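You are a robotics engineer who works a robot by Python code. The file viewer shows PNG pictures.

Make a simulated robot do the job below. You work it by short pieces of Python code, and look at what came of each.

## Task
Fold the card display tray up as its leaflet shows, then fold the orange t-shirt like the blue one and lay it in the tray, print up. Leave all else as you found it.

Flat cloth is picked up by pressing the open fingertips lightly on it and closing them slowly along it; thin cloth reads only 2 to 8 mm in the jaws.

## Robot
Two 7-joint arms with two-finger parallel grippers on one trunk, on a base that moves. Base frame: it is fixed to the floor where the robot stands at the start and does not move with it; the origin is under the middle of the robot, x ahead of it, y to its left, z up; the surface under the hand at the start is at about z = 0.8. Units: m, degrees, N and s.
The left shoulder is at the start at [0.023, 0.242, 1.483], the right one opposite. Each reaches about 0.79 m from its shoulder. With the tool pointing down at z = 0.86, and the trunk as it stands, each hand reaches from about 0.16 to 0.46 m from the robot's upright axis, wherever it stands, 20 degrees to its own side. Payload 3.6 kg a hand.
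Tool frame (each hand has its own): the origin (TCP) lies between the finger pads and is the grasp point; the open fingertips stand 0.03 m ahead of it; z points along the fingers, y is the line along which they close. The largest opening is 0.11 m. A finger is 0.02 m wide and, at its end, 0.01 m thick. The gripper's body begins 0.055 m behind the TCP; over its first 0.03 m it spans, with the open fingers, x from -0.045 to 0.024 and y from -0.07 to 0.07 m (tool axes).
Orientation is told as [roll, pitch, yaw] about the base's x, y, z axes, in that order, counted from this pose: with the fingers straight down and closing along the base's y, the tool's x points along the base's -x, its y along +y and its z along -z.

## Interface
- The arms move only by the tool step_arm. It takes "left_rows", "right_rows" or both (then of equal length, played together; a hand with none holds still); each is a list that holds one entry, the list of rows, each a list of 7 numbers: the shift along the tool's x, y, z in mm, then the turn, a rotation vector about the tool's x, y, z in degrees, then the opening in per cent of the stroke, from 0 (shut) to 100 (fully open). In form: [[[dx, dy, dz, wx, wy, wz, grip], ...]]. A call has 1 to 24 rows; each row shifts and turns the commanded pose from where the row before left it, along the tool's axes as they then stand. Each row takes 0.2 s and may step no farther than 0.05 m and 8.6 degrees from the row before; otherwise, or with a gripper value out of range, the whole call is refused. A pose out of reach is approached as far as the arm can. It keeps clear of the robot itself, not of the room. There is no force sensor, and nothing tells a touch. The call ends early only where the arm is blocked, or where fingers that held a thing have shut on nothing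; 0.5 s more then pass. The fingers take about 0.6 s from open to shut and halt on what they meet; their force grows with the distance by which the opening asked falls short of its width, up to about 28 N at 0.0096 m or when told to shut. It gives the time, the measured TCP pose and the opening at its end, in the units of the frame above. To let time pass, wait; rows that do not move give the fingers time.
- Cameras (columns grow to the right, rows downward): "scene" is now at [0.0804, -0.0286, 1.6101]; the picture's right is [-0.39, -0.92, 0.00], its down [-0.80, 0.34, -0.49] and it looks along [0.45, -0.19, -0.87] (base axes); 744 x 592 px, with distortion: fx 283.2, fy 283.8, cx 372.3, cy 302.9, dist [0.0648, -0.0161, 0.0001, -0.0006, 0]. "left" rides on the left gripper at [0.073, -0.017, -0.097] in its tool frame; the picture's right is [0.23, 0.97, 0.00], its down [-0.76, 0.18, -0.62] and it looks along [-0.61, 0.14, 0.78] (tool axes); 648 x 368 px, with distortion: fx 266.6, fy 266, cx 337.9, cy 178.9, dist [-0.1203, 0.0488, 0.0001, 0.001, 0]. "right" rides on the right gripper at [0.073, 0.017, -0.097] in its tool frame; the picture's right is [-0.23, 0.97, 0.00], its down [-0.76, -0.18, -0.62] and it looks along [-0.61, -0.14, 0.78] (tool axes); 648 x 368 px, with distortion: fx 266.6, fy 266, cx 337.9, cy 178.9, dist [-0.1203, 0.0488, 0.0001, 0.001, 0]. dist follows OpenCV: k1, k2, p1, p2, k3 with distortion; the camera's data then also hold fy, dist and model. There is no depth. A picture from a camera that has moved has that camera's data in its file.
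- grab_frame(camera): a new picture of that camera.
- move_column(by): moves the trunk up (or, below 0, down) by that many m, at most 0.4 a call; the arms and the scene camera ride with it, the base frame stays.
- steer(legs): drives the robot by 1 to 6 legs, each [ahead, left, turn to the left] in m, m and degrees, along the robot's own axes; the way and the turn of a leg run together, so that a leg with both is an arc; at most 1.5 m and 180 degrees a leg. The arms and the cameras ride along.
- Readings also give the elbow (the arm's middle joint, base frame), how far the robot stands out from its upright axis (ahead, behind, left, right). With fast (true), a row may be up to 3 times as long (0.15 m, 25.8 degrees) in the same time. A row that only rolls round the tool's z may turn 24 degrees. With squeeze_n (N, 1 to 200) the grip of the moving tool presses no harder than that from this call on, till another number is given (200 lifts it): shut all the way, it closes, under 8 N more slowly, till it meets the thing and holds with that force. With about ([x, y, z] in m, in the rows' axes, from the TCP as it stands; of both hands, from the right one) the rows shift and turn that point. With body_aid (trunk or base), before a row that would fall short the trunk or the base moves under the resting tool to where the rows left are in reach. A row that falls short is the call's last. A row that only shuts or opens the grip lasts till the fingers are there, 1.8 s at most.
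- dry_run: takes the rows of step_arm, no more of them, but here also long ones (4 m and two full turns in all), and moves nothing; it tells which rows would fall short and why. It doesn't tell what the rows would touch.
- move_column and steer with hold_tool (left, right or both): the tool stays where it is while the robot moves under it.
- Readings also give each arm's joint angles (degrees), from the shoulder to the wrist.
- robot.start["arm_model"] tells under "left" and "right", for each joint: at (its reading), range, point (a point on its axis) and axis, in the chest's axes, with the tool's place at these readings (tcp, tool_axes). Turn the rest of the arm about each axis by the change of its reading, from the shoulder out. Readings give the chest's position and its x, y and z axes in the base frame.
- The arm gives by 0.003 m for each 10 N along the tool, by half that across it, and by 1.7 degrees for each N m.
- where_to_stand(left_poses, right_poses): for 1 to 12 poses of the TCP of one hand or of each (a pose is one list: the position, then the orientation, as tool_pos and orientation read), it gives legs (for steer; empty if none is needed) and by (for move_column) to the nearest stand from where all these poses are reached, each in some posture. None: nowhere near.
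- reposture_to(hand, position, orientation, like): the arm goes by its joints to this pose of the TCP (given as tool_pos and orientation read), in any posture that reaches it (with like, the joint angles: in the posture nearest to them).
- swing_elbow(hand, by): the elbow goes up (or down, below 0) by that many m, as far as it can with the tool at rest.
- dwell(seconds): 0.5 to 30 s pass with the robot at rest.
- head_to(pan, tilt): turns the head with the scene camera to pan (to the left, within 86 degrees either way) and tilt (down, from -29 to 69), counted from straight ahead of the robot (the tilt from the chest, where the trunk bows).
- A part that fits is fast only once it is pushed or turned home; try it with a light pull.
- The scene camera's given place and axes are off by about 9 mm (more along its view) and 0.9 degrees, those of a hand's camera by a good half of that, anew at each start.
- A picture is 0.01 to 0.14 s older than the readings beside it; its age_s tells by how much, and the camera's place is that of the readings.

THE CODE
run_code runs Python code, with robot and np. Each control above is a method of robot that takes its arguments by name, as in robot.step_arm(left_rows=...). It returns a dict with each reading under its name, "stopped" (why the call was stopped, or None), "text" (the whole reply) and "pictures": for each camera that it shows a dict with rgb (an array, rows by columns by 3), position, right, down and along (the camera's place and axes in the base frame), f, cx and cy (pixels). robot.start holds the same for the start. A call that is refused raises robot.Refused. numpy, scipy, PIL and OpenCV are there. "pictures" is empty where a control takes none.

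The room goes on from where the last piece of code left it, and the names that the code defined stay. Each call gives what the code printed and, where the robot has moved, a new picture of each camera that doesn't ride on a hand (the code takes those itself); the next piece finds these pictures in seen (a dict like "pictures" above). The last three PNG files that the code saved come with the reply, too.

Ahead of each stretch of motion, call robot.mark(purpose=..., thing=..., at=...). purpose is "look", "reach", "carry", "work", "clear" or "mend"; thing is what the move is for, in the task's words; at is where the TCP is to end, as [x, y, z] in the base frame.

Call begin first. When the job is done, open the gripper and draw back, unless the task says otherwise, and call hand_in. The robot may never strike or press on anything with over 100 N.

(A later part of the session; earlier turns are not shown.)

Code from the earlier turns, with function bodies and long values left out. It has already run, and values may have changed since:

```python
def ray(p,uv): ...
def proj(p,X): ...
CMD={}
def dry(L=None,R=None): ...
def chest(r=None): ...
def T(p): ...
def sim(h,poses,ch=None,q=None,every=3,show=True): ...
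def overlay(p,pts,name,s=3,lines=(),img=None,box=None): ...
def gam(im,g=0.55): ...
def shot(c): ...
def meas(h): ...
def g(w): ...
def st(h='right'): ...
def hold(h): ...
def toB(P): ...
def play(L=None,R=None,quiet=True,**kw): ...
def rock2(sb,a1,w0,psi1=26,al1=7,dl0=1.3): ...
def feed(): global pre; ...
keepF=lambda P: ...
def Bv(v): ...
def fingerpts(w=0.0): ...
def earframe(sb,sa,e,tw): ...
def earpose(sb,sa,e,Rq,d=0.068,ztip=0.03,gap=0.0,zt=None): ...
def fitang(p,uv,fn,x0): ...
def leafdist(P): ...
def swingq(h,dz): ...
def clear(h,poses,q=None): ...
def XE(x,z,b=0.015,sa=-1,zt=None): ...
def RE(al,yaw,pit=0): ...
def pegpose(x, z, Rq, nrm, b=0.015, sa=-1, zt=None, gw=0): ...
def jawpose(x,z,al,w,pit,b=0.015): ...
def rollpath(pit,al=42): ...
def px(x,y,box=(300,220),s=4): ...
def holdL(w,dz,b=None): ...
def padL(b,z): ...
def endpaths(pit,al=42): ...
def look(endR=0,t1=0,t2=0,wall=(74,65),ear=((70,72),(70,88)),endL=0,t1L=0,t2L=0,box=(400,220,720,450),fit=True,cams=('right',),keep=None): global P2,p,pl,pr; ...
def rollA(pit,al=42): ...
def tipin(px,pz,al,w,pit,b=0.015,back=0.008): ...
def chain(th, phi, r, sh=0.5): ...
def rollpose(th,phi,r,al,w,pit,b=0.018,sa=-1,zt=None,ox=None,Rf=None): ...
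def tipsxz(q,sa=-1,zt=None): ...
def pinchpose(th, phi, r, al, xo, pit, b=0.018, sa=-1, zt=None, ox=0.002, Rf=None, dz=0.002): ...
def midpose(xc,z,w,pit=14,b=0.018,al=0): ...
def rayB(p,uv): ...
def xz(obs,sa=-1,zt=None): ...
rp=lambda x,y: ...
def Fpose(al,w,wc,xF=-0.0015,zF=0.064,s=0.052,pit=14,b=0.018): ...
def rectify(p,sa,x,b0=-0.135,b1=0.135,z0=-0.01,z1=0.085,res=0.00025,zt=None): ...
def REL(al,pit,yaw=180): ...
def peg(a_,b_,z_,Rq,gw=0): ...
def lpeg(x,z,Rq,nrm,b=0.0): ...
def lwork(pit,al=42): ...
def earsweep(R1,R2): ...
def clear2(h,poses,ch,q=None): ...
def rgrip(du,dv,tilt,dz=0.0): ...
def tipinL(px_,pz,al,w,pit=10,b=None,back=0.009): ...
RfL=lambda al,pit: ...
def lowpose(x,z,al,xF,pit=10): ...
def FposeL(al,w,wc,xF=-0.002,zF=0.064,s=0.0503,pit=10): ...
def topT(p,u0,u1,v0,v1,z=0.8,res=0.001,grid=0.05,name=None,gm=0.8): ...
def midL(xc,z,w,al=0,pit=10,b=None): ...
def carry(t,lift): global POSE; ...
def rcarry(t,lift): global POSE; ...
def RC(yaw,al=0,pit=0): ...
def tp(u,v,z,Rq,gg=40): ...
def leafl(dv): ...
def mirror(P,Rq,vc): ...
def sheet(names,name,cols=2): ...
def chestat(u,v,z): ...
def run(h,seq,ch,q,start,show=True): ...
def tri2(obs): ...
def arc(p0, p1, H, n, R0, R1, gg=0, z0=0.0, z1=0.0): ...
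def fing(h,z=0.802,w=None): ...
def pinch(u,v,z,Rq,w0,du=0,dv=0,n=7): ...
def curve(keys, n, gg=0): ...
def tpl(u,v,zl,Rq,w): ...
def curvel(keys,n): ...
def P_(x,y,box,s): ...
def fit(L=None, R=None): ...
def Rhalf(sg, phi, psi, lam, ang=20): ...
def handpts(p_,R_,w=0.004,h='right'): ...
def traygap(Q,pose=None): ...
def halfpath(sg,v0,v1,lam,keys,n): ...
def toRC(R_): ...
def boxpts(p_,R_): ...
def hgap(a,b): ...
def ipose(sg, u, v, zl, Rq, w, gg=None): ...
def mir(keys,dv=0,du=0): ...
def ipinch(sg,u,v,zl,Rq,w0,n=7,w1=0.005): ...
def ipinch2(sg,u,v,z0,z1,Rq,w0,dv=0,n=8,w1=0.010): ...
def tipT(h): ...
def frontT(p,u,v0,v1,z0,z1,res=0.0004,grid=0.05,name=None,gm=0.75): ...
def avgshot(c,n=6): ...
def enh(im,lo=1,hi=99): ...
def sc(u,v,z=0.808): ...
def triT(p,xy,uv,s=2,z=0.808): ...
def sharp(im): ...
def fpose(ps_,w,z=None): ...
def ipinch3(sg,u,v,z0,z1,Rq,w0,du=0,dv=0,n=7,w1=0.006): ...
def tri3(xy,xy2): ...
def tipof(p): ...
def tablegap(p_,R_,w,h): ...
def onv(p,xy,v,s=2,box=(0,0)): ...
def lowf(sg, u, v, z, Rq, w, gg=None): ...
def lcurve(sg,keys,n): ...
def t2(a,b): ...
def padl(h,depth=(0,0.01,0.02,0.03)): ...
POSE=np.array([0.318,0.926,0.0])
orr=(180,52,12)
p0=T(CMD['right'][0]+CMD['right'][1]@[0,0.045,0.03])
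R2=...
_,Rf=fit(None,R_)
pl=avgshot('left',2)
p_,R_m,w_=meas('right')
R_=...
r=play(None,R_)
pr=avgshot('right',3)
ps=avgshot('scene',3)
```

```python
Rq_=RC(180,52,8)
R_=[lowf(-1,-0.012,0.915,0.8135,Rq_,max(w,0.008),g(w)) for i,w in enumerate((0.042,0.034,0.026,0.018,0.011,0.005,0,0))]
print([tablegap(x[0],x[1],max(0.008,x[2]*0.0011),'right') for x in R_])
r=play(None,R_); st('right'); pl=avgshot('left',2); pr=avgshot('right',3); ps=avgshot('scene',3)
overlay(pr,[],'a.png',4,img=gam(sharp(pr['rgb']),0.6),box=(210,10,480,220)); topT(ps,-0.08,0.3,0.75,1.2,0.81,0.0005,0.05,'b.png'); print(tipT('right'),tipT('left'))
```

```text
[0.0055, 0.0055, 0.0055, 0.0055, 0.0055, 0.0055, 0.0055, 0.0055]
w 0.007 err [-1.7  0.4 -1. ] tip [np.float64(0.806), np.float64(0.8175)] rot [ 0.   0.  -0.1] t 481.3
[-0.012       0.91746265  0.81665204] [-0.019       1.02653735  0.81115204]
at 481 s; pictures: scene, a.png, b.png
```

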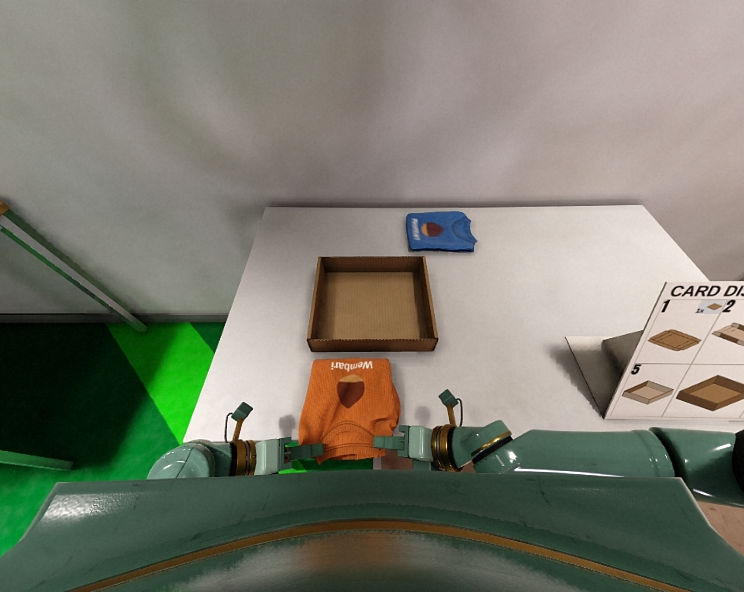

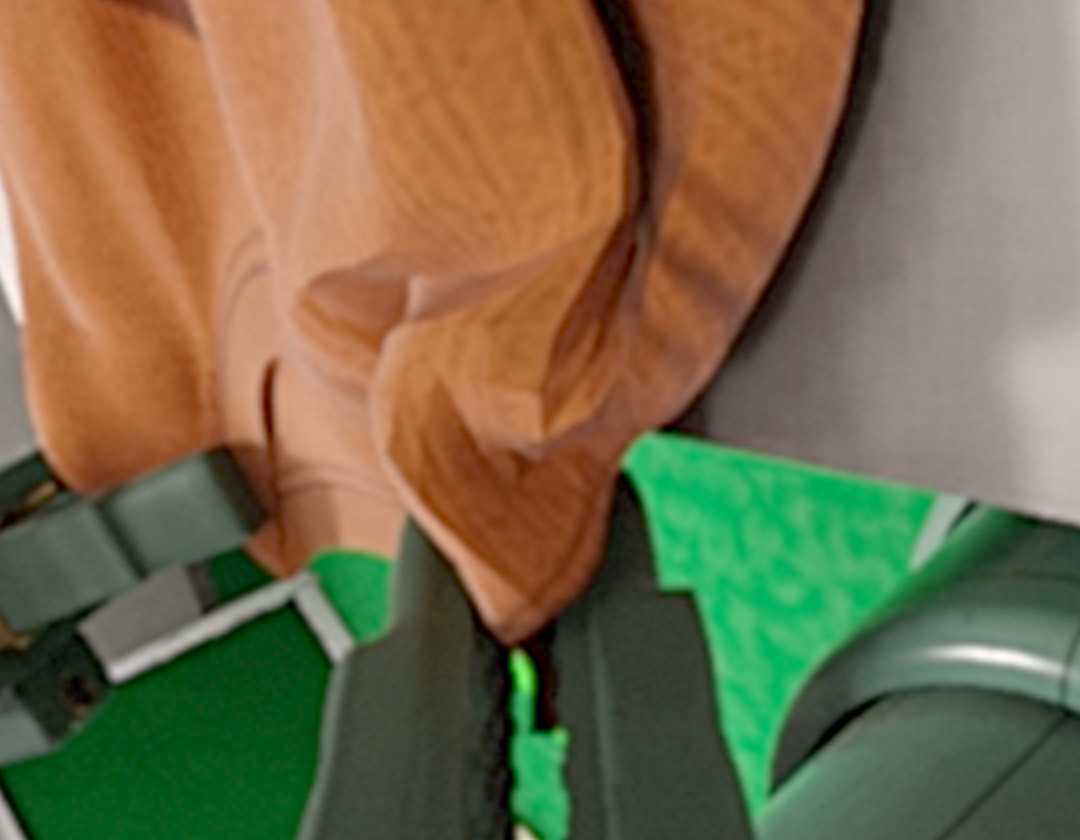

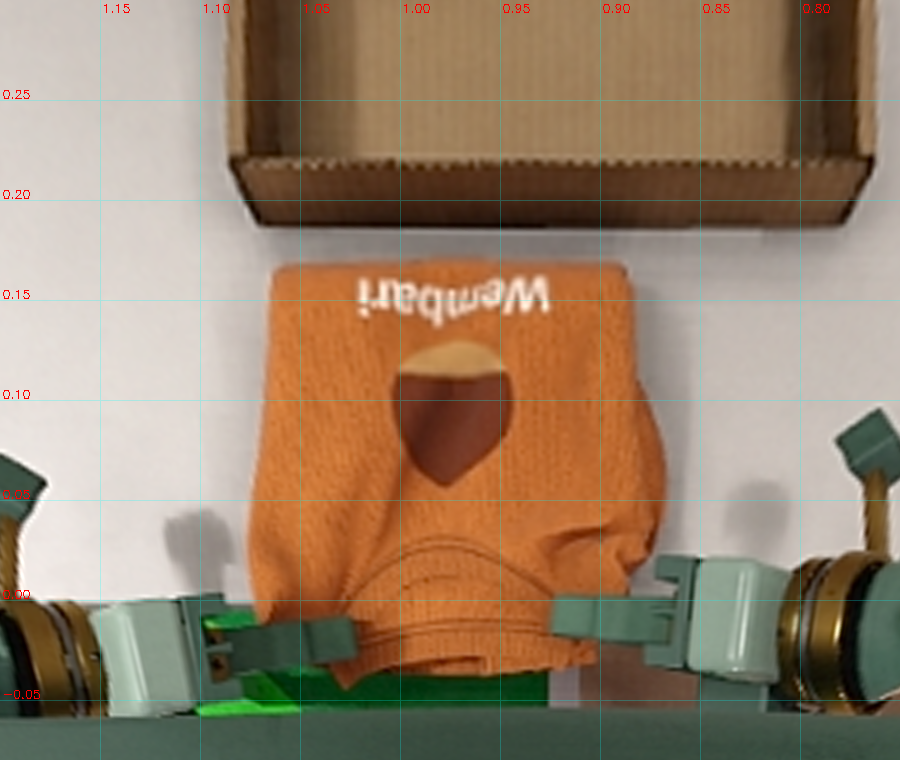

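```python
tr=tipT('right'); tl=tipT('left')
def both(keys,first=None):
    Kr=[(u,c-hw,z,y,al,pt) for u,c,hw,z,y,al,pt in keys]; Kl=[(u,c+hw,z+0.002,-y,-al,pt) for u,c,hw,z,y,al,pt in keys]
    if first: Kr=[first[0]]+Kr; Kl=[first[1]]+Kl
    return Kr,Kl
lift=[(-0.016,0.972,0.055,0.85,163,54,10),(0.008,0.972,0.0555,0.905,138,58,10),(0.053,0.971,0.056,0.965,112,63,10),(0.098,0.965,0.056,1.02,96,66,10),(0.125,0.95,0.056,1.075,92,66,11)]
Kr,Kl=both(lift,((*tr,180,52,8),(*tl,-180,-52,12)))
UR=curve(Kr,20); UL=curve(Kl,20)
over=[lift[-1],(0.22,0.933,0.056,1.085,92,66,14),(0.335,0.926,0.056,1.07,92,65,19),(0.40,0.926,0.056,1.025,92,64,22),(0.408,0.926,0.056,0.995,92,64,22)]
Kr,Kl=both(over); OR=curve(Kr,16); OL=curve(Kl,16)
lay=[over[-1],(0.385,0.926,0.056,0.98,96,63,20),(0.33,0.926,0.056,0.953,108,60,15),(0.282,0.926,0.056,0.913,124,53,9),(0.252,0.926,0.056,0.873,143,41,4),(0.241,0.926,0.056,0.845,158,30,1),(0.238,0.926,0.056,0.825,168,22,0)]
Kr,Kl=both(lay); YR=curve(Kr,20); YL=curve(Kl,20)
def wallgap(Q):
    # distance of points to the tray's four walls (top 0.866)
    du=np.abs(Q[:,0]-POSE[0]); dv=np.abs(Q[:,1]-POSE[1]); dz=np.maximum(Q[:,2]-0.866,0)
    out=np.hypot(np.maximum(du-0.131,0),np.maximum(dv-0.149,0)); inn=np.maximum(np.minimum(0.125-du,0.138-dv),0)
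    return np.hypot(np.maximum(out,inn),dz).min()
def densehand(p_,R_,h):
    cy=0.017 if h=='right' else -0.017
    P=[[x,y,z] for x in np.linspace(-0.045,0.024,5) for y in np.linspace(-0.07,0.07,11) for z in(-0.055,-0.07,-0.085)]
    P+=[[0.073+dx,cy+dy,-0.097+dz] for dx in(-.018,0,.018) for dy in(-.018,0,.018) for dz in(-.02,.01)]
    P+=[[x,y,z] for x in np.linspace(-0.06,0.03,5) for y in np.linspace(-0.06,0.06,9) for z in(-0.10,-0.13)]
    P+=[[x,y,z] for x in(-.012,.012) for y in(-.022,.022) for z in np.linspace(-0.055,0.0,5)]
    return T(np.array(P)@R_.T+p_)
for h,S in (('right',UR+OR+YR),('left',UL+OL+YL)):
    print(h,'wall',np.round([wallgap(densehand(x[0],x[1],h)) for x in S],3).tolist()); clear2(h,S,chest()); sim(h,S,every=6)
print('hh',np.round([hgap(a,b) for a,b in zip(UR+OR+YR,UL+OL+YL)],3).min())
print([tablegap(x[0],x[1],0.008,'right') for x in UR[:6]],[tablegap(x[0],x[1],0.008,'left') for x in UL[:6]])
Lf,Rf=fit(UL+OL+YL,UR+OR+YR); print(len(Lf)); r=dry(Lf,Rf)
```

```text
right wall [0.131, 0.136, 0.14, 0.143, 0.144, 0.144, 0.143, 0.143, 0.143, 0.143, 0.143, 0.144, 0.145, 0.147, 0.15, 0.155, 0.163, 0.171, 0.181, 0.192, 0.19, 0.188, 0.186, 0.183, 0.18, 0.177, 0.172, 0.167, 0.159, 0.147, 0.134, 0.123, 0.115, 0.107, 0.101, 0.095, 0.092, 0.09, 0.087, 0.084, 0.082, 0.08, 0.078, 0.067, 0.056, 0.046, 0.038, 0.033, 0.029, 0.026, 0.024, 0.022, 0.019, 0.017, 0.014, 0.012]
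  leaflet dist 0.173 at elb [0.04 0.52 1.15] ikerr 0.0000 last q [  53.   24.  -75.   78.   90.  -73. -101.]
0 [-0.019  0.894  0.841] q [ 27  46 -92 117  17 -22 -73] err 0.0000 elb [-0.09  0.48  1.07] wr [-0.05  0.75  0.96]
6 [-0.005  0.892  0.906] q [ 23  51 -81 127  31 -26 -52] err 0.0000 elb [-0.1   0.46  1.08] wr [-0.04  0.74  1.01]
12 [0.06  0.888 0.992] q [ 34  54 -74 131  61 -25 -29] err 0.0000 elb [-0.07  0.45  1.12] wr [0.03 0.72 1.07]
18 [0.114 0.872 1.073] q [ 48  58 -71 132  84 -29 -18] err 0.0000 elb [-0.04  0.44  1.16] wr [0.08 0.7  1.15]
24 [0.241 0.848 1.096] q [ 57  51 -66 110 112 -37 -38] err 0.0000 elb [0.   0.46 1.17] wr [0.19 0.68 1.17]
30 [0.381 0.845 1.048] q [ 58  31 -59  72 121 -46 -58] err 0.0000 elb [0.06 0.55 1.14] wr [0.31 0.69 1.13]
36 [0.393 0.845 1.004] q [ 55  25 -54  61 123 -50 -68] err 0.0000 elb [0.06 0.58 1.12] wr [0.32 0.69 1.08]
42 [0.317 0.845 0.964] q [ 47  32 -56  76 117 -52 -78] err 0.0000 elb [0.02 0.54 1.1 ] wr [0.27 0.69 1.06]
48 [0.252 0.85  0.899] q [ 47  32 -65  83 102 -60 -93] err 0.0000 elb [0.02 0.54 1.1 ] wr [0.24 0.72 1.04]
54 [0.238 0.858 0.858] q [  52   26  -74   78   91  -72 -100] err 0.0000 elb [0.04 0.58 1.1 ] wr [0.24 0.78 1.03]
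55 [0.238 0.859 0.853] q [  53   24  -75   78   90  -73 -101] err 0.0000 elb [0.05 0.58 1.1 ] wr [0.24 0.79 1.03]
left wall [0.155, 0.156, 0.158, 0.161, 0.164, 0.167, 0.169, 0.171, 0.17, 0.165, 0.162, 0.162, 0.162, 0.165, 0.169, 0.176, 0.185, 0.191, 0.198, 0.206, 0.201, 0.197, 0.193, 0.188, 0.184, 0.18, 0.175, 0.169, 0.161, 0.149, 0.136, 0.125, 0.117, 0.109, 0.103, 0.097, 0.094, 0.092, 0.089, 0.086, 0.083, 0.081, 0.079, 0.069, 0.058, 0.048, 0.04, 0.035, 0.031, 0.028, 0.026, 0.024, 0.021, 0.019, 0.016, 0.014]
  leaflet dist 0.570 at elb [-0.01  1.22  1.04] ikerr 0.0000 last q [  34.   12.  -40.   77.   76.  -98. -104.]
0 [-0.025  1.05   0.838] q [ -32   14   -4  118   84  -76 -157] err 0.0000 elb [-0.34  1.24  1.03] wr [-0.06  1.2   0.95]
6 [-0.005  1.052  0.909] q [ -30   18   -2  128   92  -84 -111] err 0.0000 elb [-0.32  1.27  1.03] wr [-0.04  1.21  1.01]
12 [0.06  1.053 0.994] q [-15  27  -4 131 104 -83 -57] err 0.0000 elb [-0.24  1.31  1.02] wr [0.03 1.22 1.08]
18 [0.114 1.038 1.075] q [  5  32 -10 132 106 -83 -25] err 0.0000 elb [-0.15  1.33  1.02] wr [0.08 1.21 1.15]
24 [0.241 1.013 1.098] q [ 27  23 -17 110 102 -84 -24] err 0.0000 elb [-0.04  1.29  1.04] wr [0.19 1.18 1.17]
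30 [0.381 1.007 1.05 ] q [ 42  10 -16  73  95 -79 -47] err 0.0000 elb [0.03 1.22 1.07] wr [0.31 1.17 1.13]
36 [0.393 1.007 1.006] q [ 43   8 -15  62  95 -76 -58] err 0.0000 elb [0.04 1.2  1.07] wr [0.32 1.17 1.08]
42 [0.317 1.007 0.966] q [ 32  12 -18  77  96 -82 -68] err 0.0000 elb [-0.01  1.23  1.03] wr [0.27 1.17 1.06]
48 [0.252 1.002 0.901] q [ 29  15 -28  83  88 -91 -90] err 0.0000 elb [-0.03  1.24  1.03] wr [0.24 1.13 1.04]
54 [0.238 0.994 0.86 ] q [  34   13  -39   78   77  -98 -103] err 0.0000 elb [-0.01  1.22  1.03] wr [0.24 1.07 1.03]
55 [0.238 0.993 0.855] q [  34   12  -40   77   76  -98 -104] err 0.0000 elb [-0.01  1.22  1.04] wr [0.24 1.06 1.03]
hh 0.031
[0.0115, 0.019, 0.0275, 0.037, 0.0478, 0.0606] [0.0104, 0.0188, 0.0284, 0.0389, 0.0504, 0.0633]
56
every row is in reach
at 481 s; pictures: scene
```

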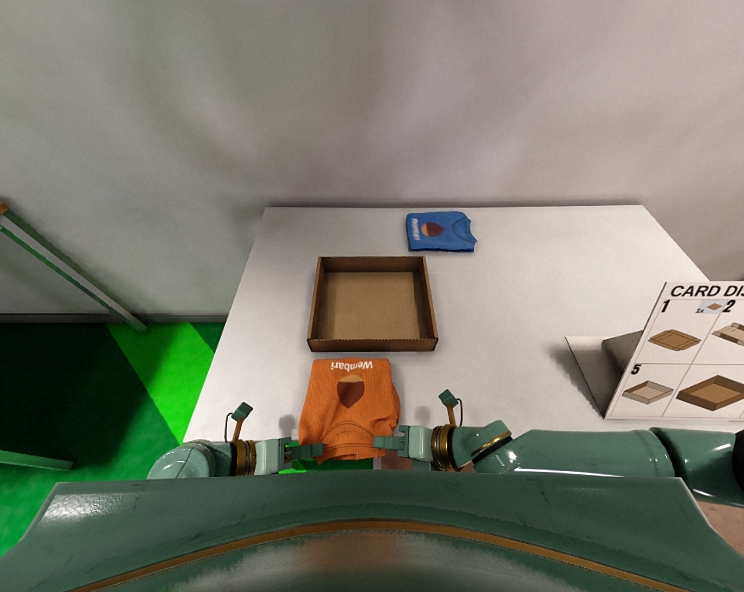

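```python
robot.mark(purpose="carry",thing="orange t-shirt",at=[float(x) for x in YR[-1][0]])
Lf,Rf=fit(UL,UR); r=play(Lf,Rf); st('right'); st('left')
pl=avgshot('left',2); pr=avgshot('right',2); ps=avgshot('scene',3)
overlay(pl,[],'b.png',2,img=gam(pl['rgb'],0.7)); overlay(pr,[],'c.png',2,img=gam(pr['rgb'],0.7)); overlay(ps,[],'a.png',4,img=gam(ps['rgb'],0.7),box=(250,240,490,450))
```

```text
w 0.0068 err [-2.2 -0.1 -0.6] tip [np.float64(1.0642), np.float64(1.0657)] rot [-0.  -0.4 -0. ] t 485.8
w 0.0073 err [-0.6 -1.   0.6] tip [np.float64(1.069), np.float64(1.0674)] rot [-0.2 -0.1 -0.1] t 485.8
at 486 s; pictures: scene, b.png, c.png, a.png
```

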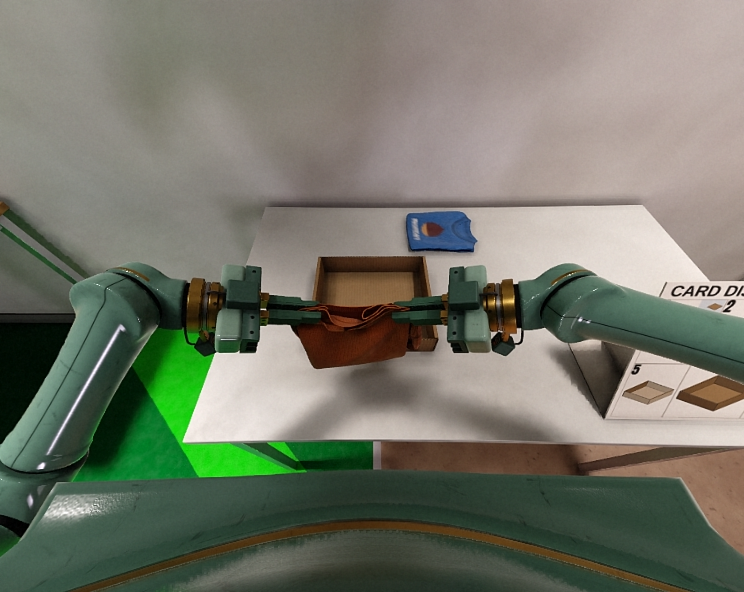

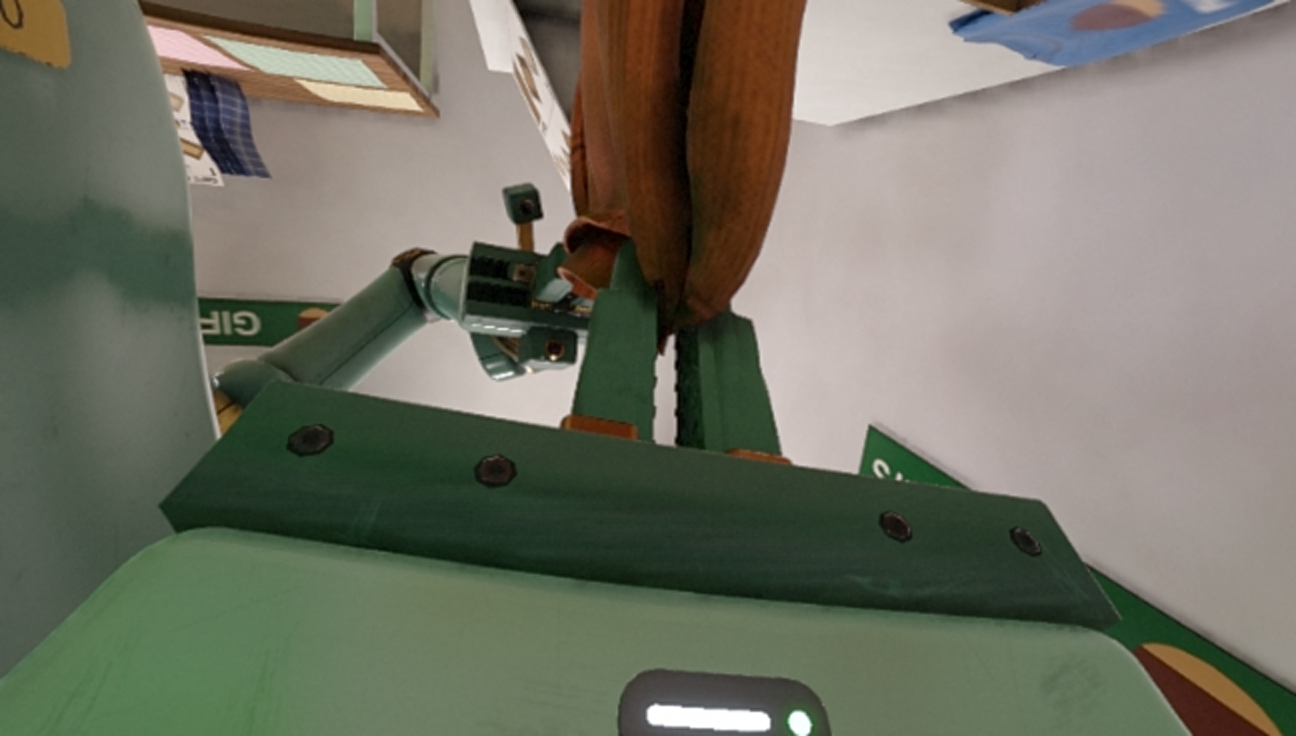

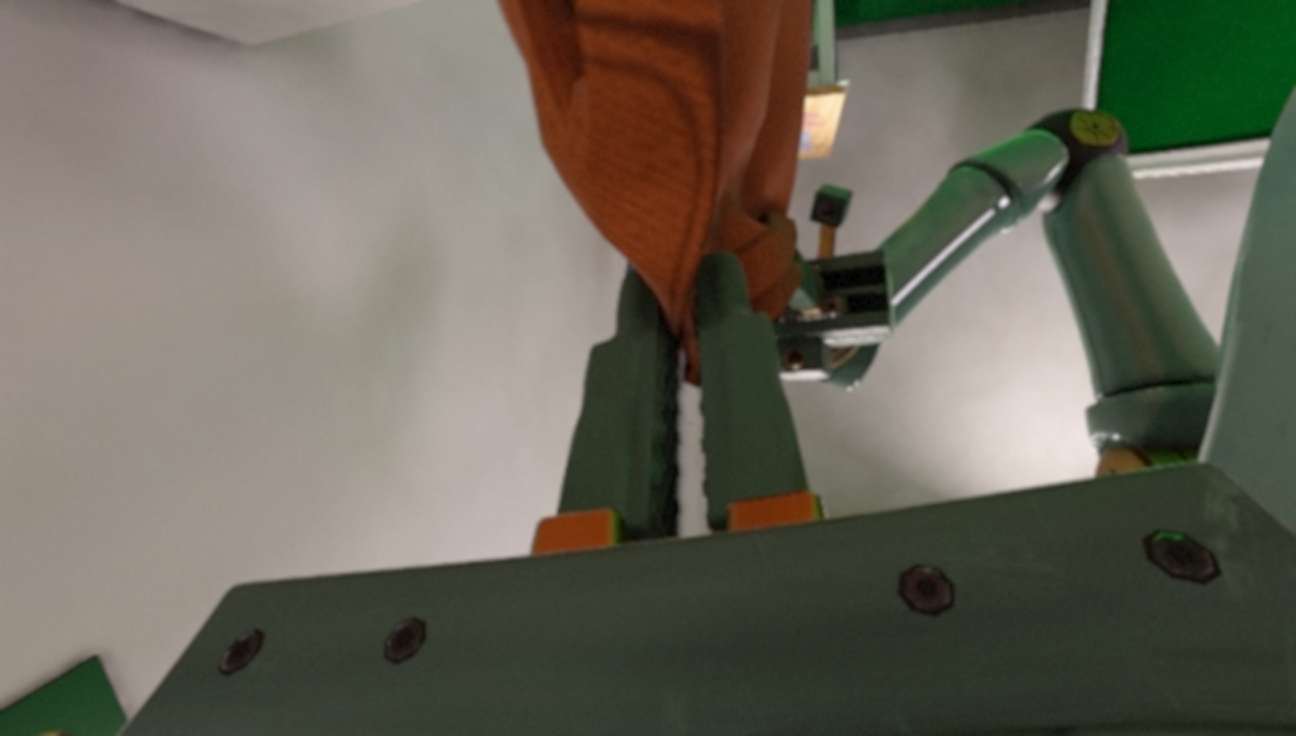

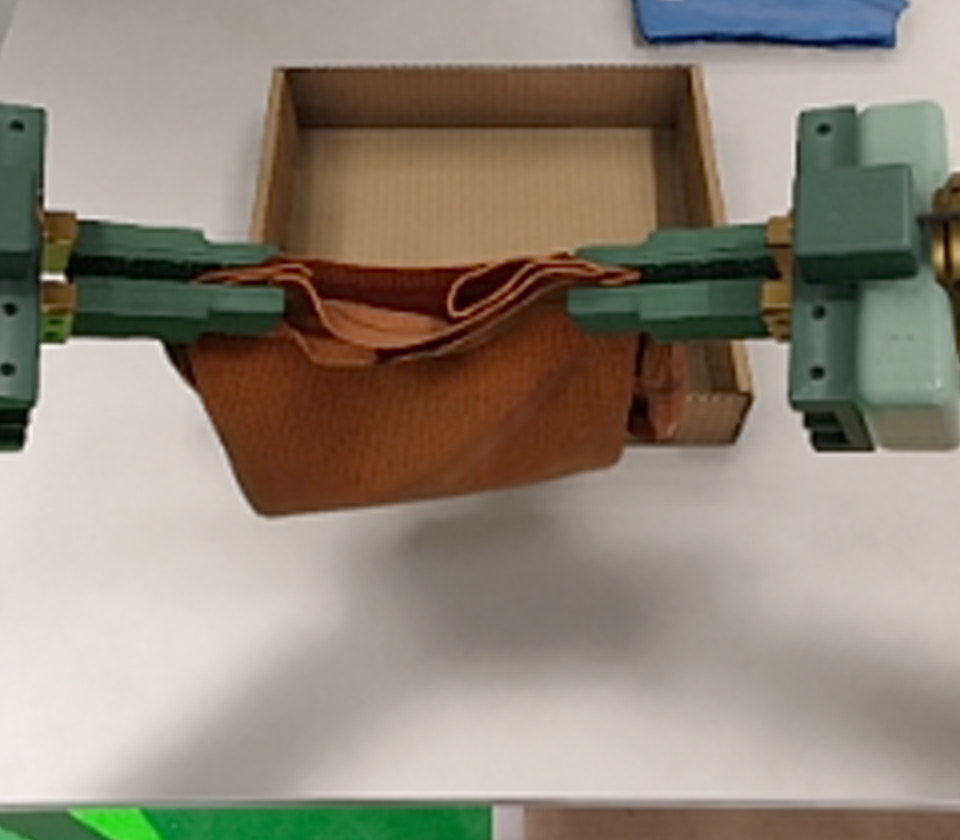

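```python
def onu(p,xy,u,s=4,box=(250,240)):
    o=T(np.array(p['position'])); d=T(np.array(p['position'])+ray(p,[P_(*xy,box,s)])[0])-o
    return np.round(o+d*(u-o[0])/d[0],4)
for xy in ((265,515),(620,465),(670,438),(685,370)): print(xy,[onu(ps,xy,u).tolist() for u in (0.105,0.12,0.135,0.15)])
```

```text
(265, 515) [[0.105, 1.0352, 0.9061], [0.12, 1.0425, 0.8697], [0.135, 1.0499, 0.8333], [0.15, 1.0572, 0.797]]
(620, 465) [[0.105, 0.8674, 0.9599], [0.12, 0.8631, 0.9273], [0.135, 0.8589, 0.8946], [0.15, 0.8546, 0.8619]]
(670, 438) [[0.105, 0.8484, 0.987], [0.12, 0.8429, 0.9562], [0.135, 0.8373, 0.9254], [0.15, 0.8317, 0.8946]]
(685, 370) [[0.105, 0.8504, 1.0462], [0.12, 0.8449, 1.0195], [0.135, 0.8395, 0.9928], [0.15, 0.8341, 0.9661]]
at 486 s; pictures: none, as the robot has not moved
```

```python
over=[lift[-1],(0.22,0.933,0.056,1.087,92,66,14),(0.33,0.926,0.056,1.07,92,65,19),(0.392,0.926,0.056,1.025,92,64,22),(0.40,0.926,0.056,0.995,92,64,22)]
Kr,Kl=both(over); OR=curve(Kr,18); OL=curve(Kl,18)
lay=[over[-1],(0.38,0.926,0.056,0.978,96,63,20),(0.33,0.926,0.056,0.951,108,60,15),(0.282,0.926,0.056,0.911,124,53,9),(0.253,0.926,0.056,0.872,143,41,4)]
Kr,Kl=both(lay); YR=curve(Kr,14); YL=curve(Kl,14)
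Lf,Rf=fit(OL+YL,OR+YR); print(len(Lf),min(wallgap(densehand(x[0],x[1],'right')) for x in Rf)); r=dry(Lf,Rf); assert 'every row' in r['text']
Lf,Rf=fit(OL+YL[:2],OR+YR[:2]); r=play(Lf,Rf); ps1=shot('scene')
overlay(ps1,[],'c.png',4,img=gam(ps1['rgb'],0.7),box=(250,190,490,400)); st('right'); st('left')
```

```text
32 0.02697178415617519
every row is in reach
w 0.0068 err [-1.4 -0.3 -0.3] tip [np.float64(0.975), np.float64(0.978)] rot [-0.1 -0.3 -0.4] t 491.0
w 0.0073 err [ 0.3 -0.6  0.4] tip [np.float64(0.9807), np.float64(0.9776)] rot [ 0.   0.  -0.1] t 491.0
at 491 s; pictures: scene, c.png
```

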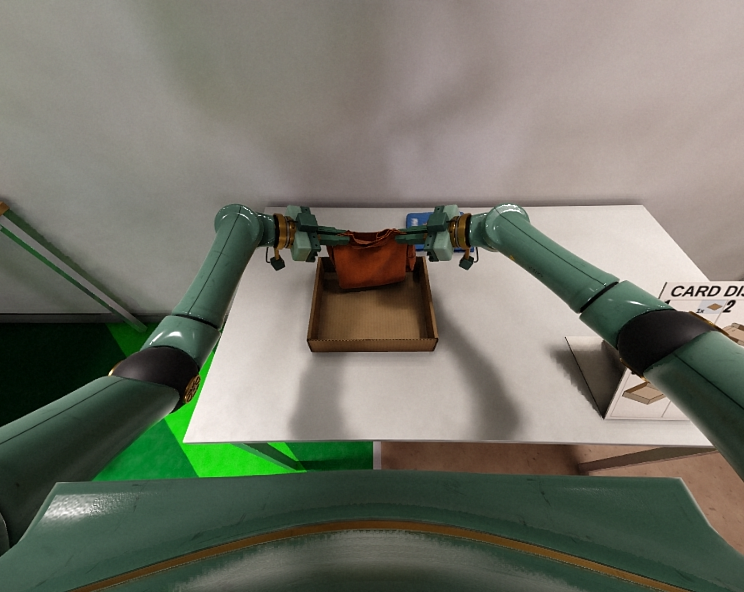

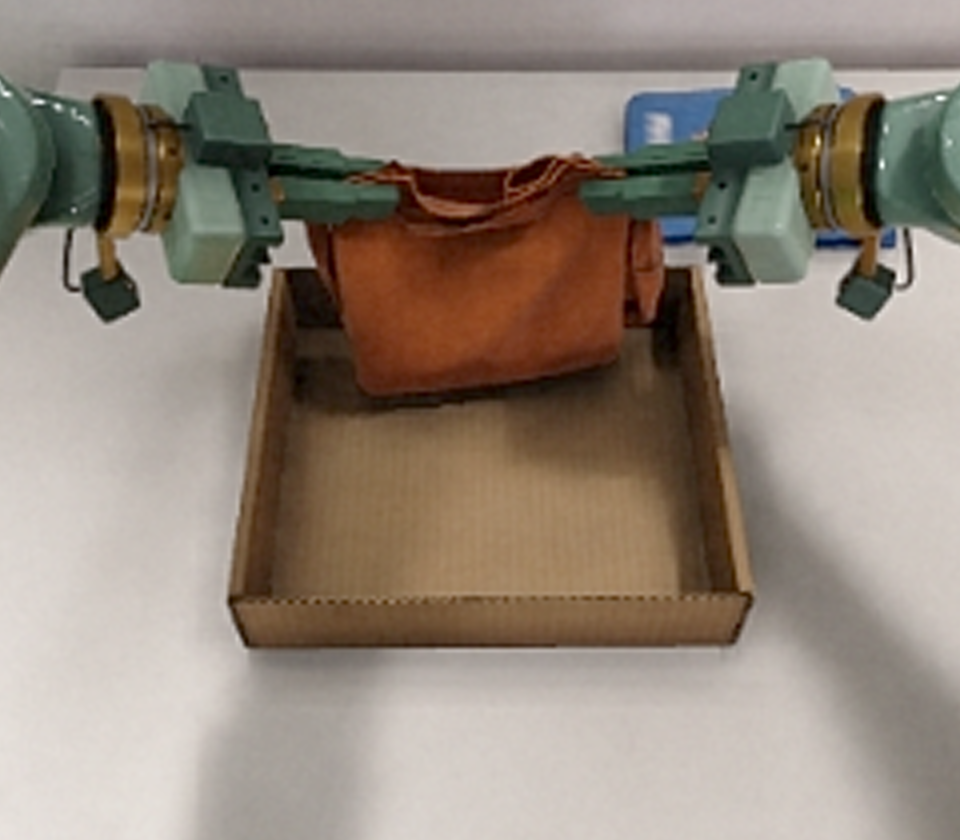

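```python
Lf,Rf=fit(YL[2:],YR[2:]); r=play(Lf,Rf); st('right'); st('left')
pl=avgshot('left',2); pr=avgshot('right',2); ps=avgshot('scene',3)
overlay(pl,[],'b.png',2,img=gam(pl['rgb'],0.7)); overlay(pr,[],'c.png',2,img=gam(pr['rgb'],0.7)); topT(ps,0.14,0.54,0.7,1.15,0.815,0.0005,0.05,'a.png')
```

```text
w 0.0068 err [-1.7 -0.6 -0.4] tip [np.float64(0.8623), np.float64(0.87)] rot [ 0.  -0.3 -0.2] t 494.2
w 0.0073 err [-0.2 -0.1  1.7] tip [np.float64(0.8742), np.float64(0.8663)] rot [ 0.1 -0.  -0. ] t 494.2
at 494 s; pictures: scene, b.png, c.png, a.png
```

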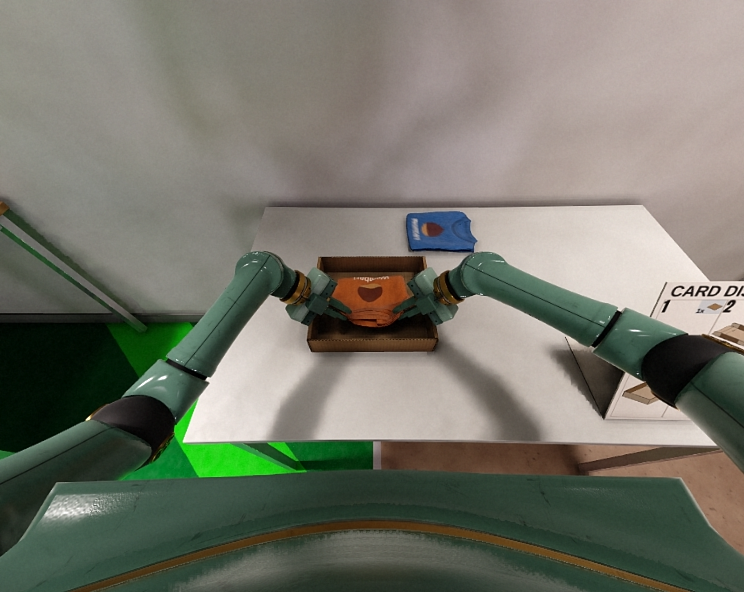

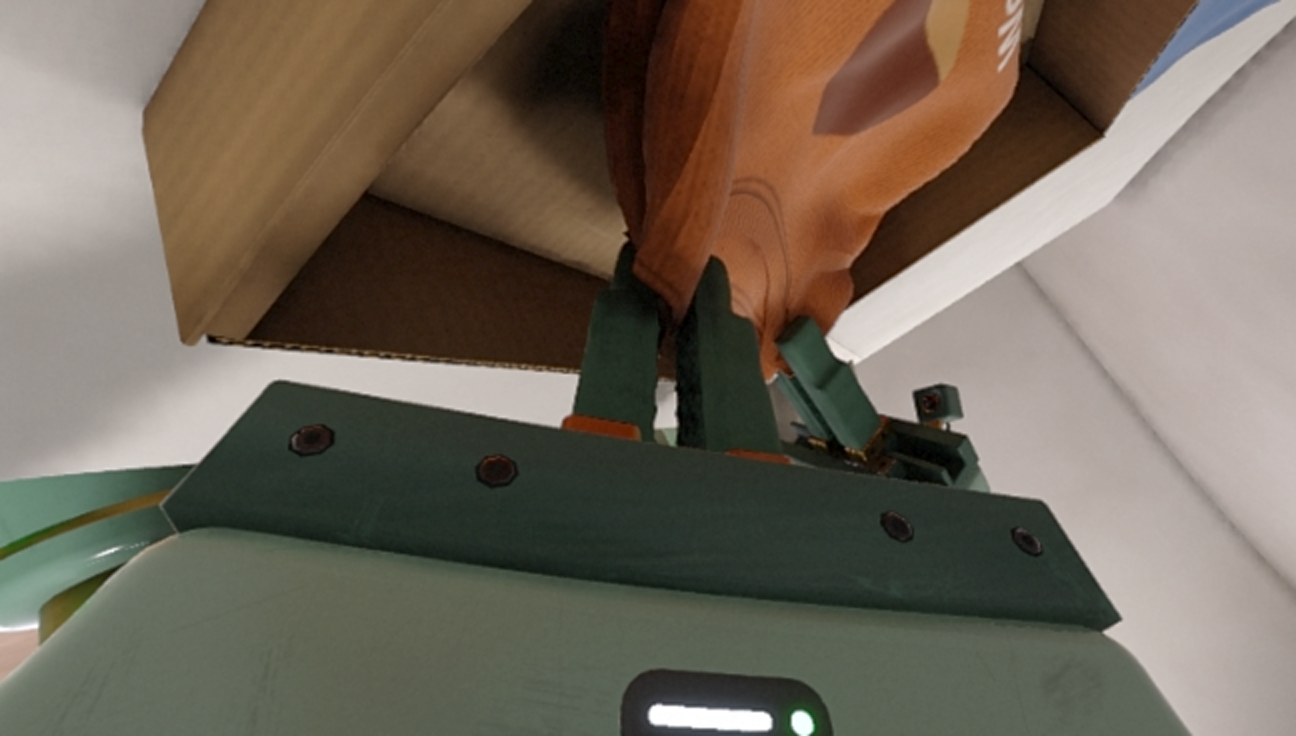

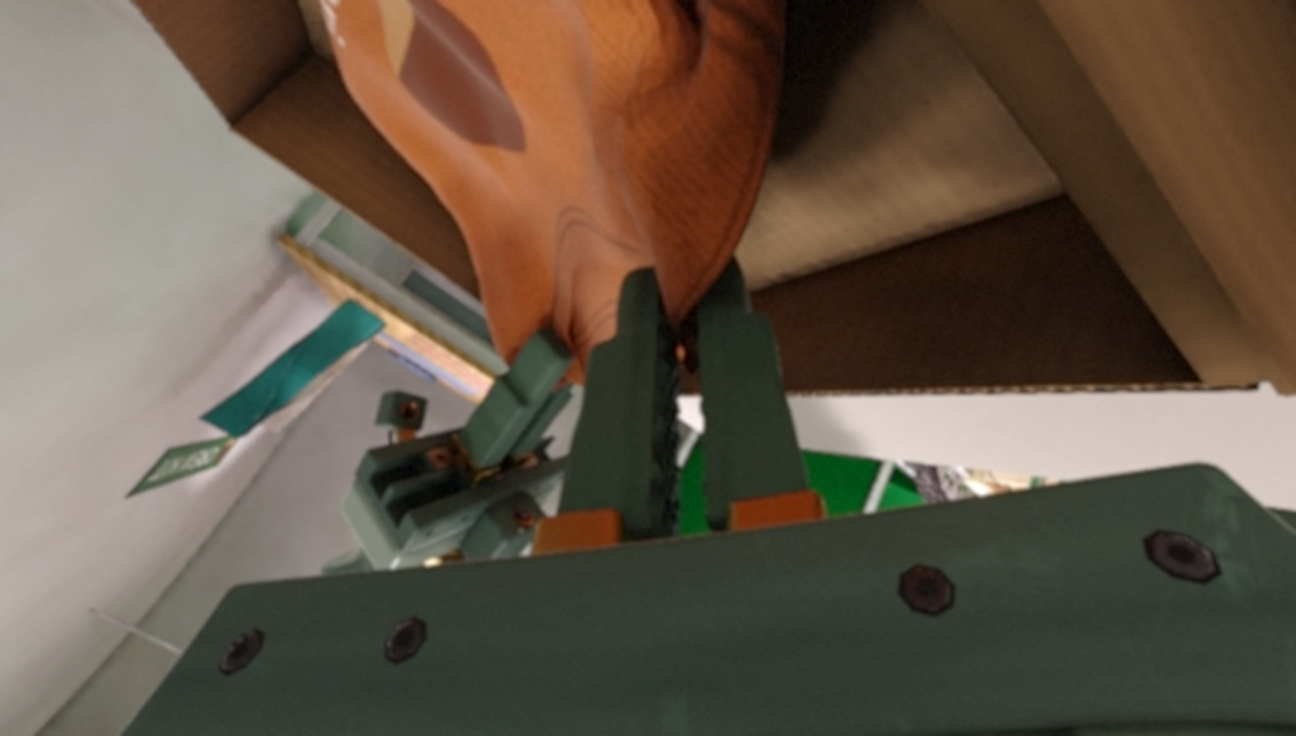

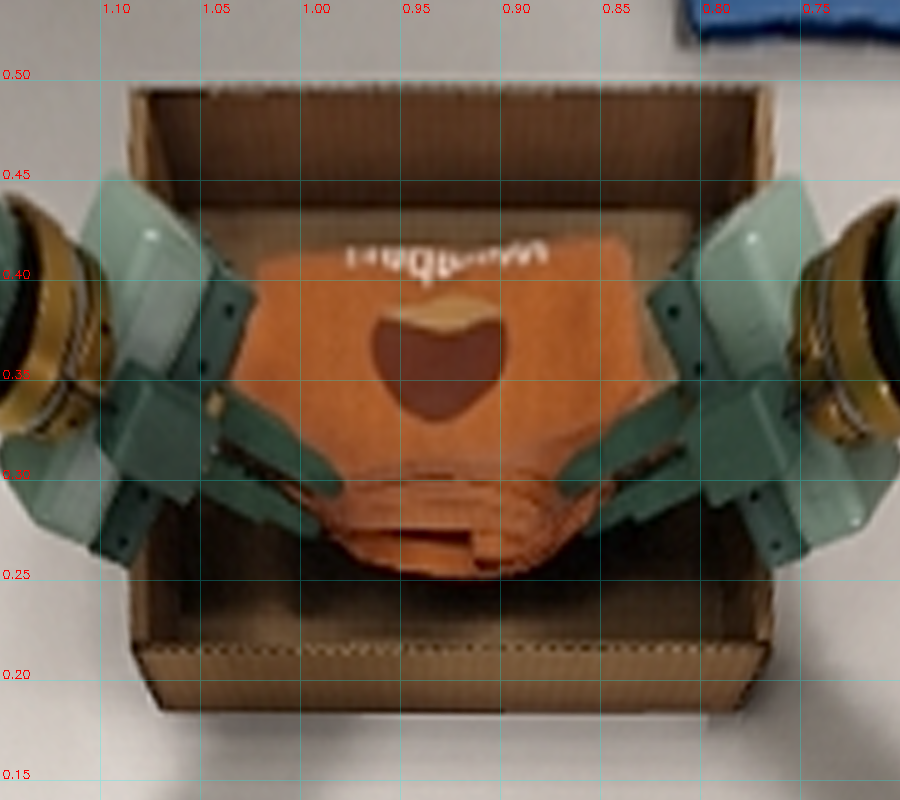

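```python
tr=tipT('right'); tl=tipT('left')
Kr=[(*tr,143,41,4),(0.237,0.869,0.855,155,33,2),(0.233,0.868,0.838,164,26,0),(0.236,0.868,0.824,170,21,0)]
Kl=[(*tl,-143,-41,4),(0.232,0.983,0.857,-155,-33,2),(0.227,0.984,0.840,-164,-26,0),(0.230,0.984,0.826,-170,-21,0)]
YR=curve(Kr,8); YL=curve(Kl,8); Lf,Rf=fit(YL,YR)
gr=[wallgap(densehand(x[0],x[1],'right')) for x in Rf]; gl=[wallgap(densehand(x[0],x[1],'left')) for x in Lf]; print(np.round(gr,3),np.round(gl,3),min(hgap(a,b) for a,b in zip(Lf,Rf)))
assert min(gr+gl)>0.009
r=dry(Lf,Rf); assert 'every row' in r['text']
r=play(Lf,Rf); st('right'); st('left')
pl=avgshot('left',2); pr=avgshot('right',2); ps=avgshot('scene',3)
overlay(pl,[],'b.png',2,img=gam(pl['rgb'],0.6)); overlay(pr,[],'c.png',2,img=gam(pr['rgb'],0.6)); topT(ps,0.14,0.54,0.7,1.15,0.815,0.0005,0.05,'a.png')
```

```text
[0.027 0.026 0.023 0.022 0.021 0.018 0.016 0.013] [0.028 0.023 0.018 0.016 0.016 0.017 0.018 0.015] 0.03420639914077052
every row is in reach
w 0.0072 err [-2.1 -0.1 -0.2] tip [np.float64(0.8194), np.float64(0.8245)] rot [ 0.2  0.  -0.3] t 496.2
w 0.0075 err [-0.4 -0.7  1. ] tip [np.float64(0.8277), np.float64(0.8226)] rot [ 0.1  0.  -0.2] t 496.2
at 497 s; pictures: scene, b.png, c.png, a.png
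```

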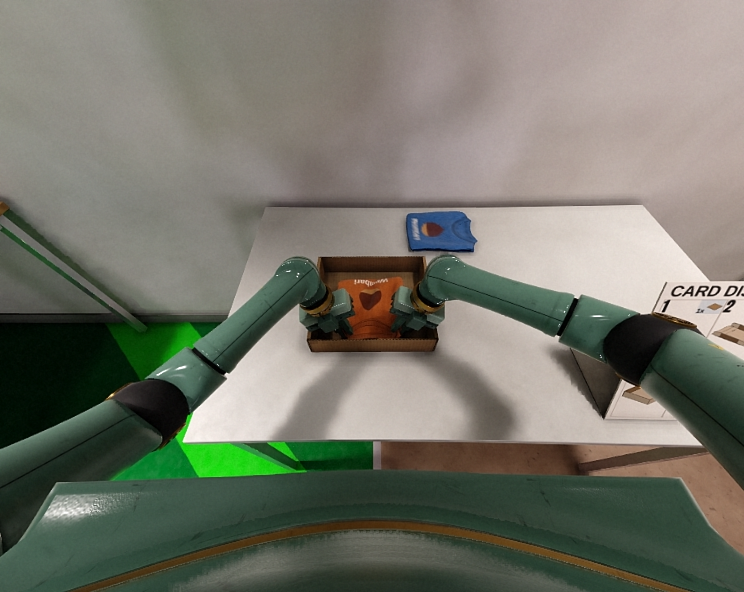

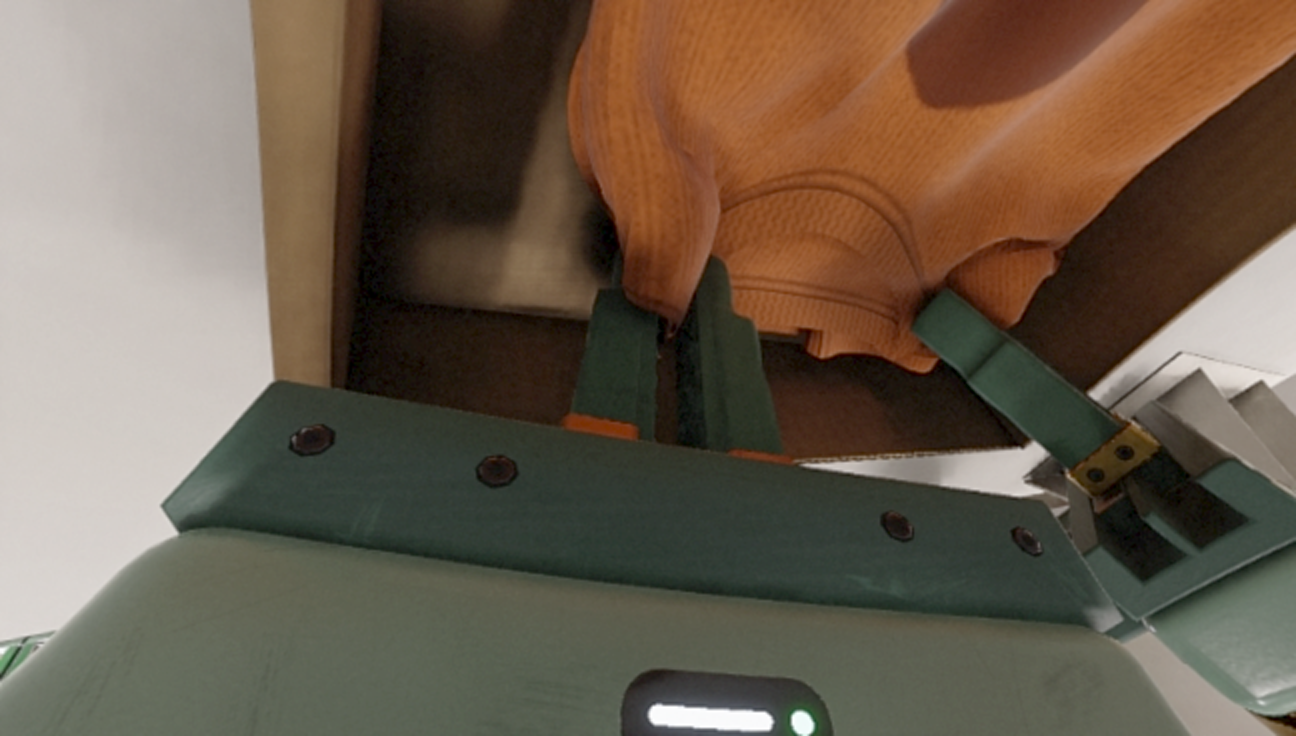

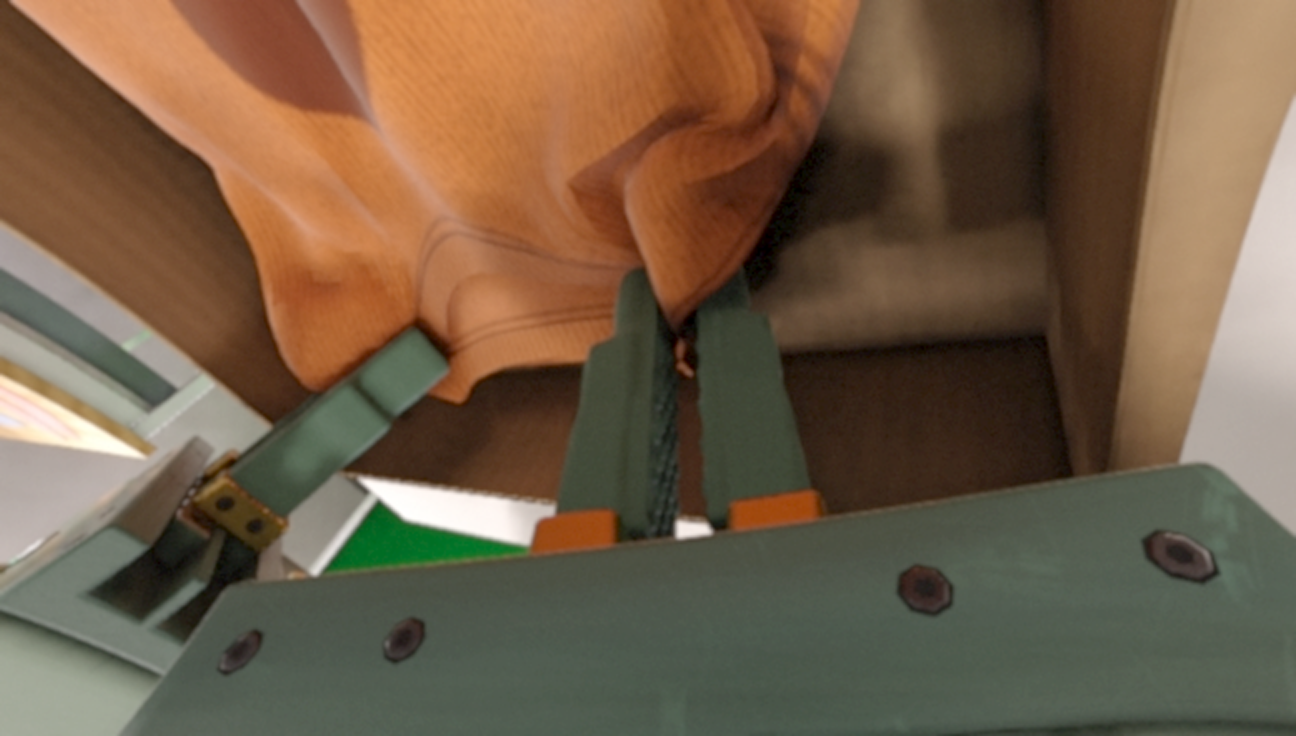

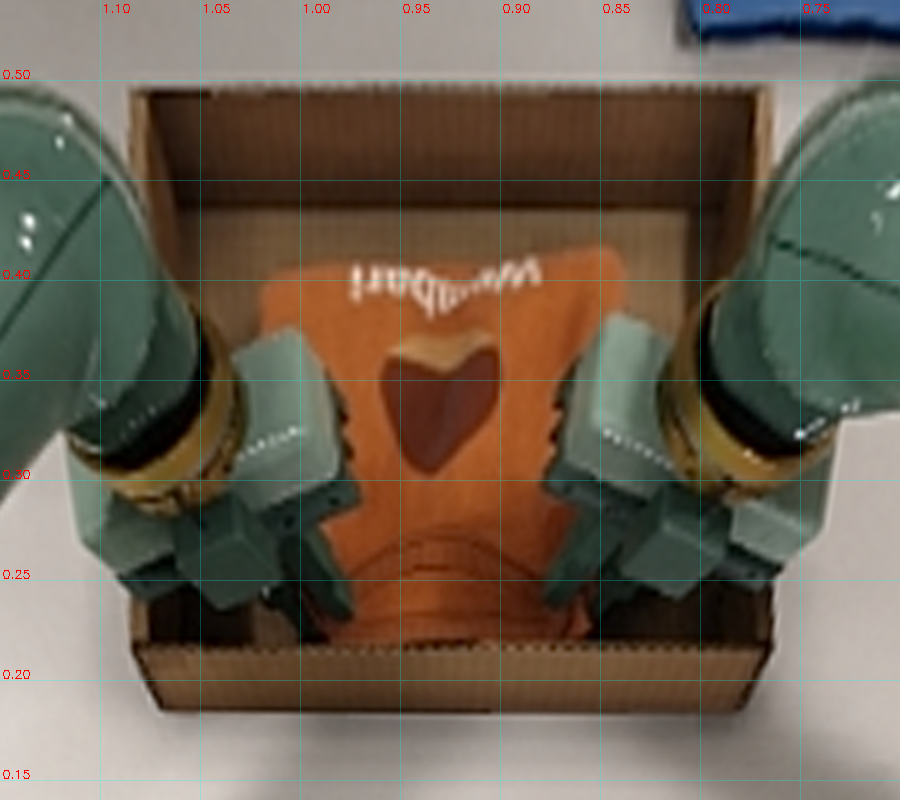

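```python
Rr_=RC(170,21,0); Rl_=RC(-170,-21,0)
ir=T(CMD['right'][0]+CMD['right'][1]@[0,-0.0036,0.03]); il=T(CMD['left'][0]+CMD['left'][1]@[0,0.0036,0.03]); print(ir,il)
R_=[ipose(-1,ir[0],ir[1]-d,0.8245+dz,Rr_,w) for d,dz,w in ((0.001,0.0,0.014),(0.002,0.002,0.026),(0.002,0.005,0.038),(0.002,0.008,0.044),(0.003,0.018,0.044))]
L_=[ipose(1,il[0],il[1]+d,0.8265+dz,Rl_,w) for d,dz,w in ((0.001,0.0,0.014),(0.002,0.002,0.026),(0.002,0.005,0.038),(0.002,0.008,0.044),(0.003,0.018,0.044))]
R_+=curve([(*tipof(R_[-1]),170,21,0,0.044),(0.236,0.838,0.875,170,21,0,0.044),(0.23,0.805,0.92,170,24,0,0.044),(0.225,0.775,0.94,170,28,0,0.044)],6)
L_+=curve([(*tipof(L_[-1]),-170,-21,0,0.044),(0.231,1.014,0.877,-170,-21,0,0.044),(0.227,1.047,0.922,-170,-24,0,0.044),(0.225,1.077,0.942,-170,-28,0,0.044)],6)
gr=[wallgap(densehand(x[0],x[1],'right')) for x in R_]; gl=[wallgap(densehand(x[0],x[1],'left')) for x in L_]; print(np.round(gr,3),np.round(gl,3)); clear2('right',R_,chest())
assert min(gr+gl)>0.008
r=dry(L_,R_); assert 'every row' in r['text']
robot.mark(purpose="clear",thing="orange t-shirt",at=[float(x) for x in R_[-1][0]])
r=play(L_,R_); st('right'); st('left')
pl=avgshot('left',3); pr=avgshot('right',3); ps=avgshot('scene',5)
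overlay(pl,[],'b.png',2,img=gam(pl['rgb'],0.6)); overlay(pr,[],'c.png',2,img=gam(pr['rgb'],0.6)); topT(ps,0.14,0.75,0.55,1.15,0.815,0.0006,0.05,'a.png')
```

```text
[0.23662513 0.87130983 0.82527052] [0.23062513 0.98069017 0.82727052]
[0.013 0.016 0.018 0.019 0.022 0.025 0.033 0.052 0.072 0.086 0.097] [0.015 0.018 0.019 0.018 0.018 0.024 0.035 0.054 0.074 0.088 0.099]
  leaflet dist 0.173 at elb [0.01 0.48 1.16] ikerr 0.0000 last q [  58.   47.  -69.   99.  108.  -79. -105.]
every row is in reach
w 0.0441 err [-2.2 -0.1 -0.1] tip [np.float64(0.9256), np.float64(0.9495)] rot [ 0.2 -0.2 -0.2] t 499.4
w 0.0436 err [-0.4 -0.4  1.5] tip [np.float64(0.9527), np.float64(0.9294)] rot [ 0.   0.  -0.2] t 499.4
at 499 s; pictures: scene, b.png, c.png, a.png
```

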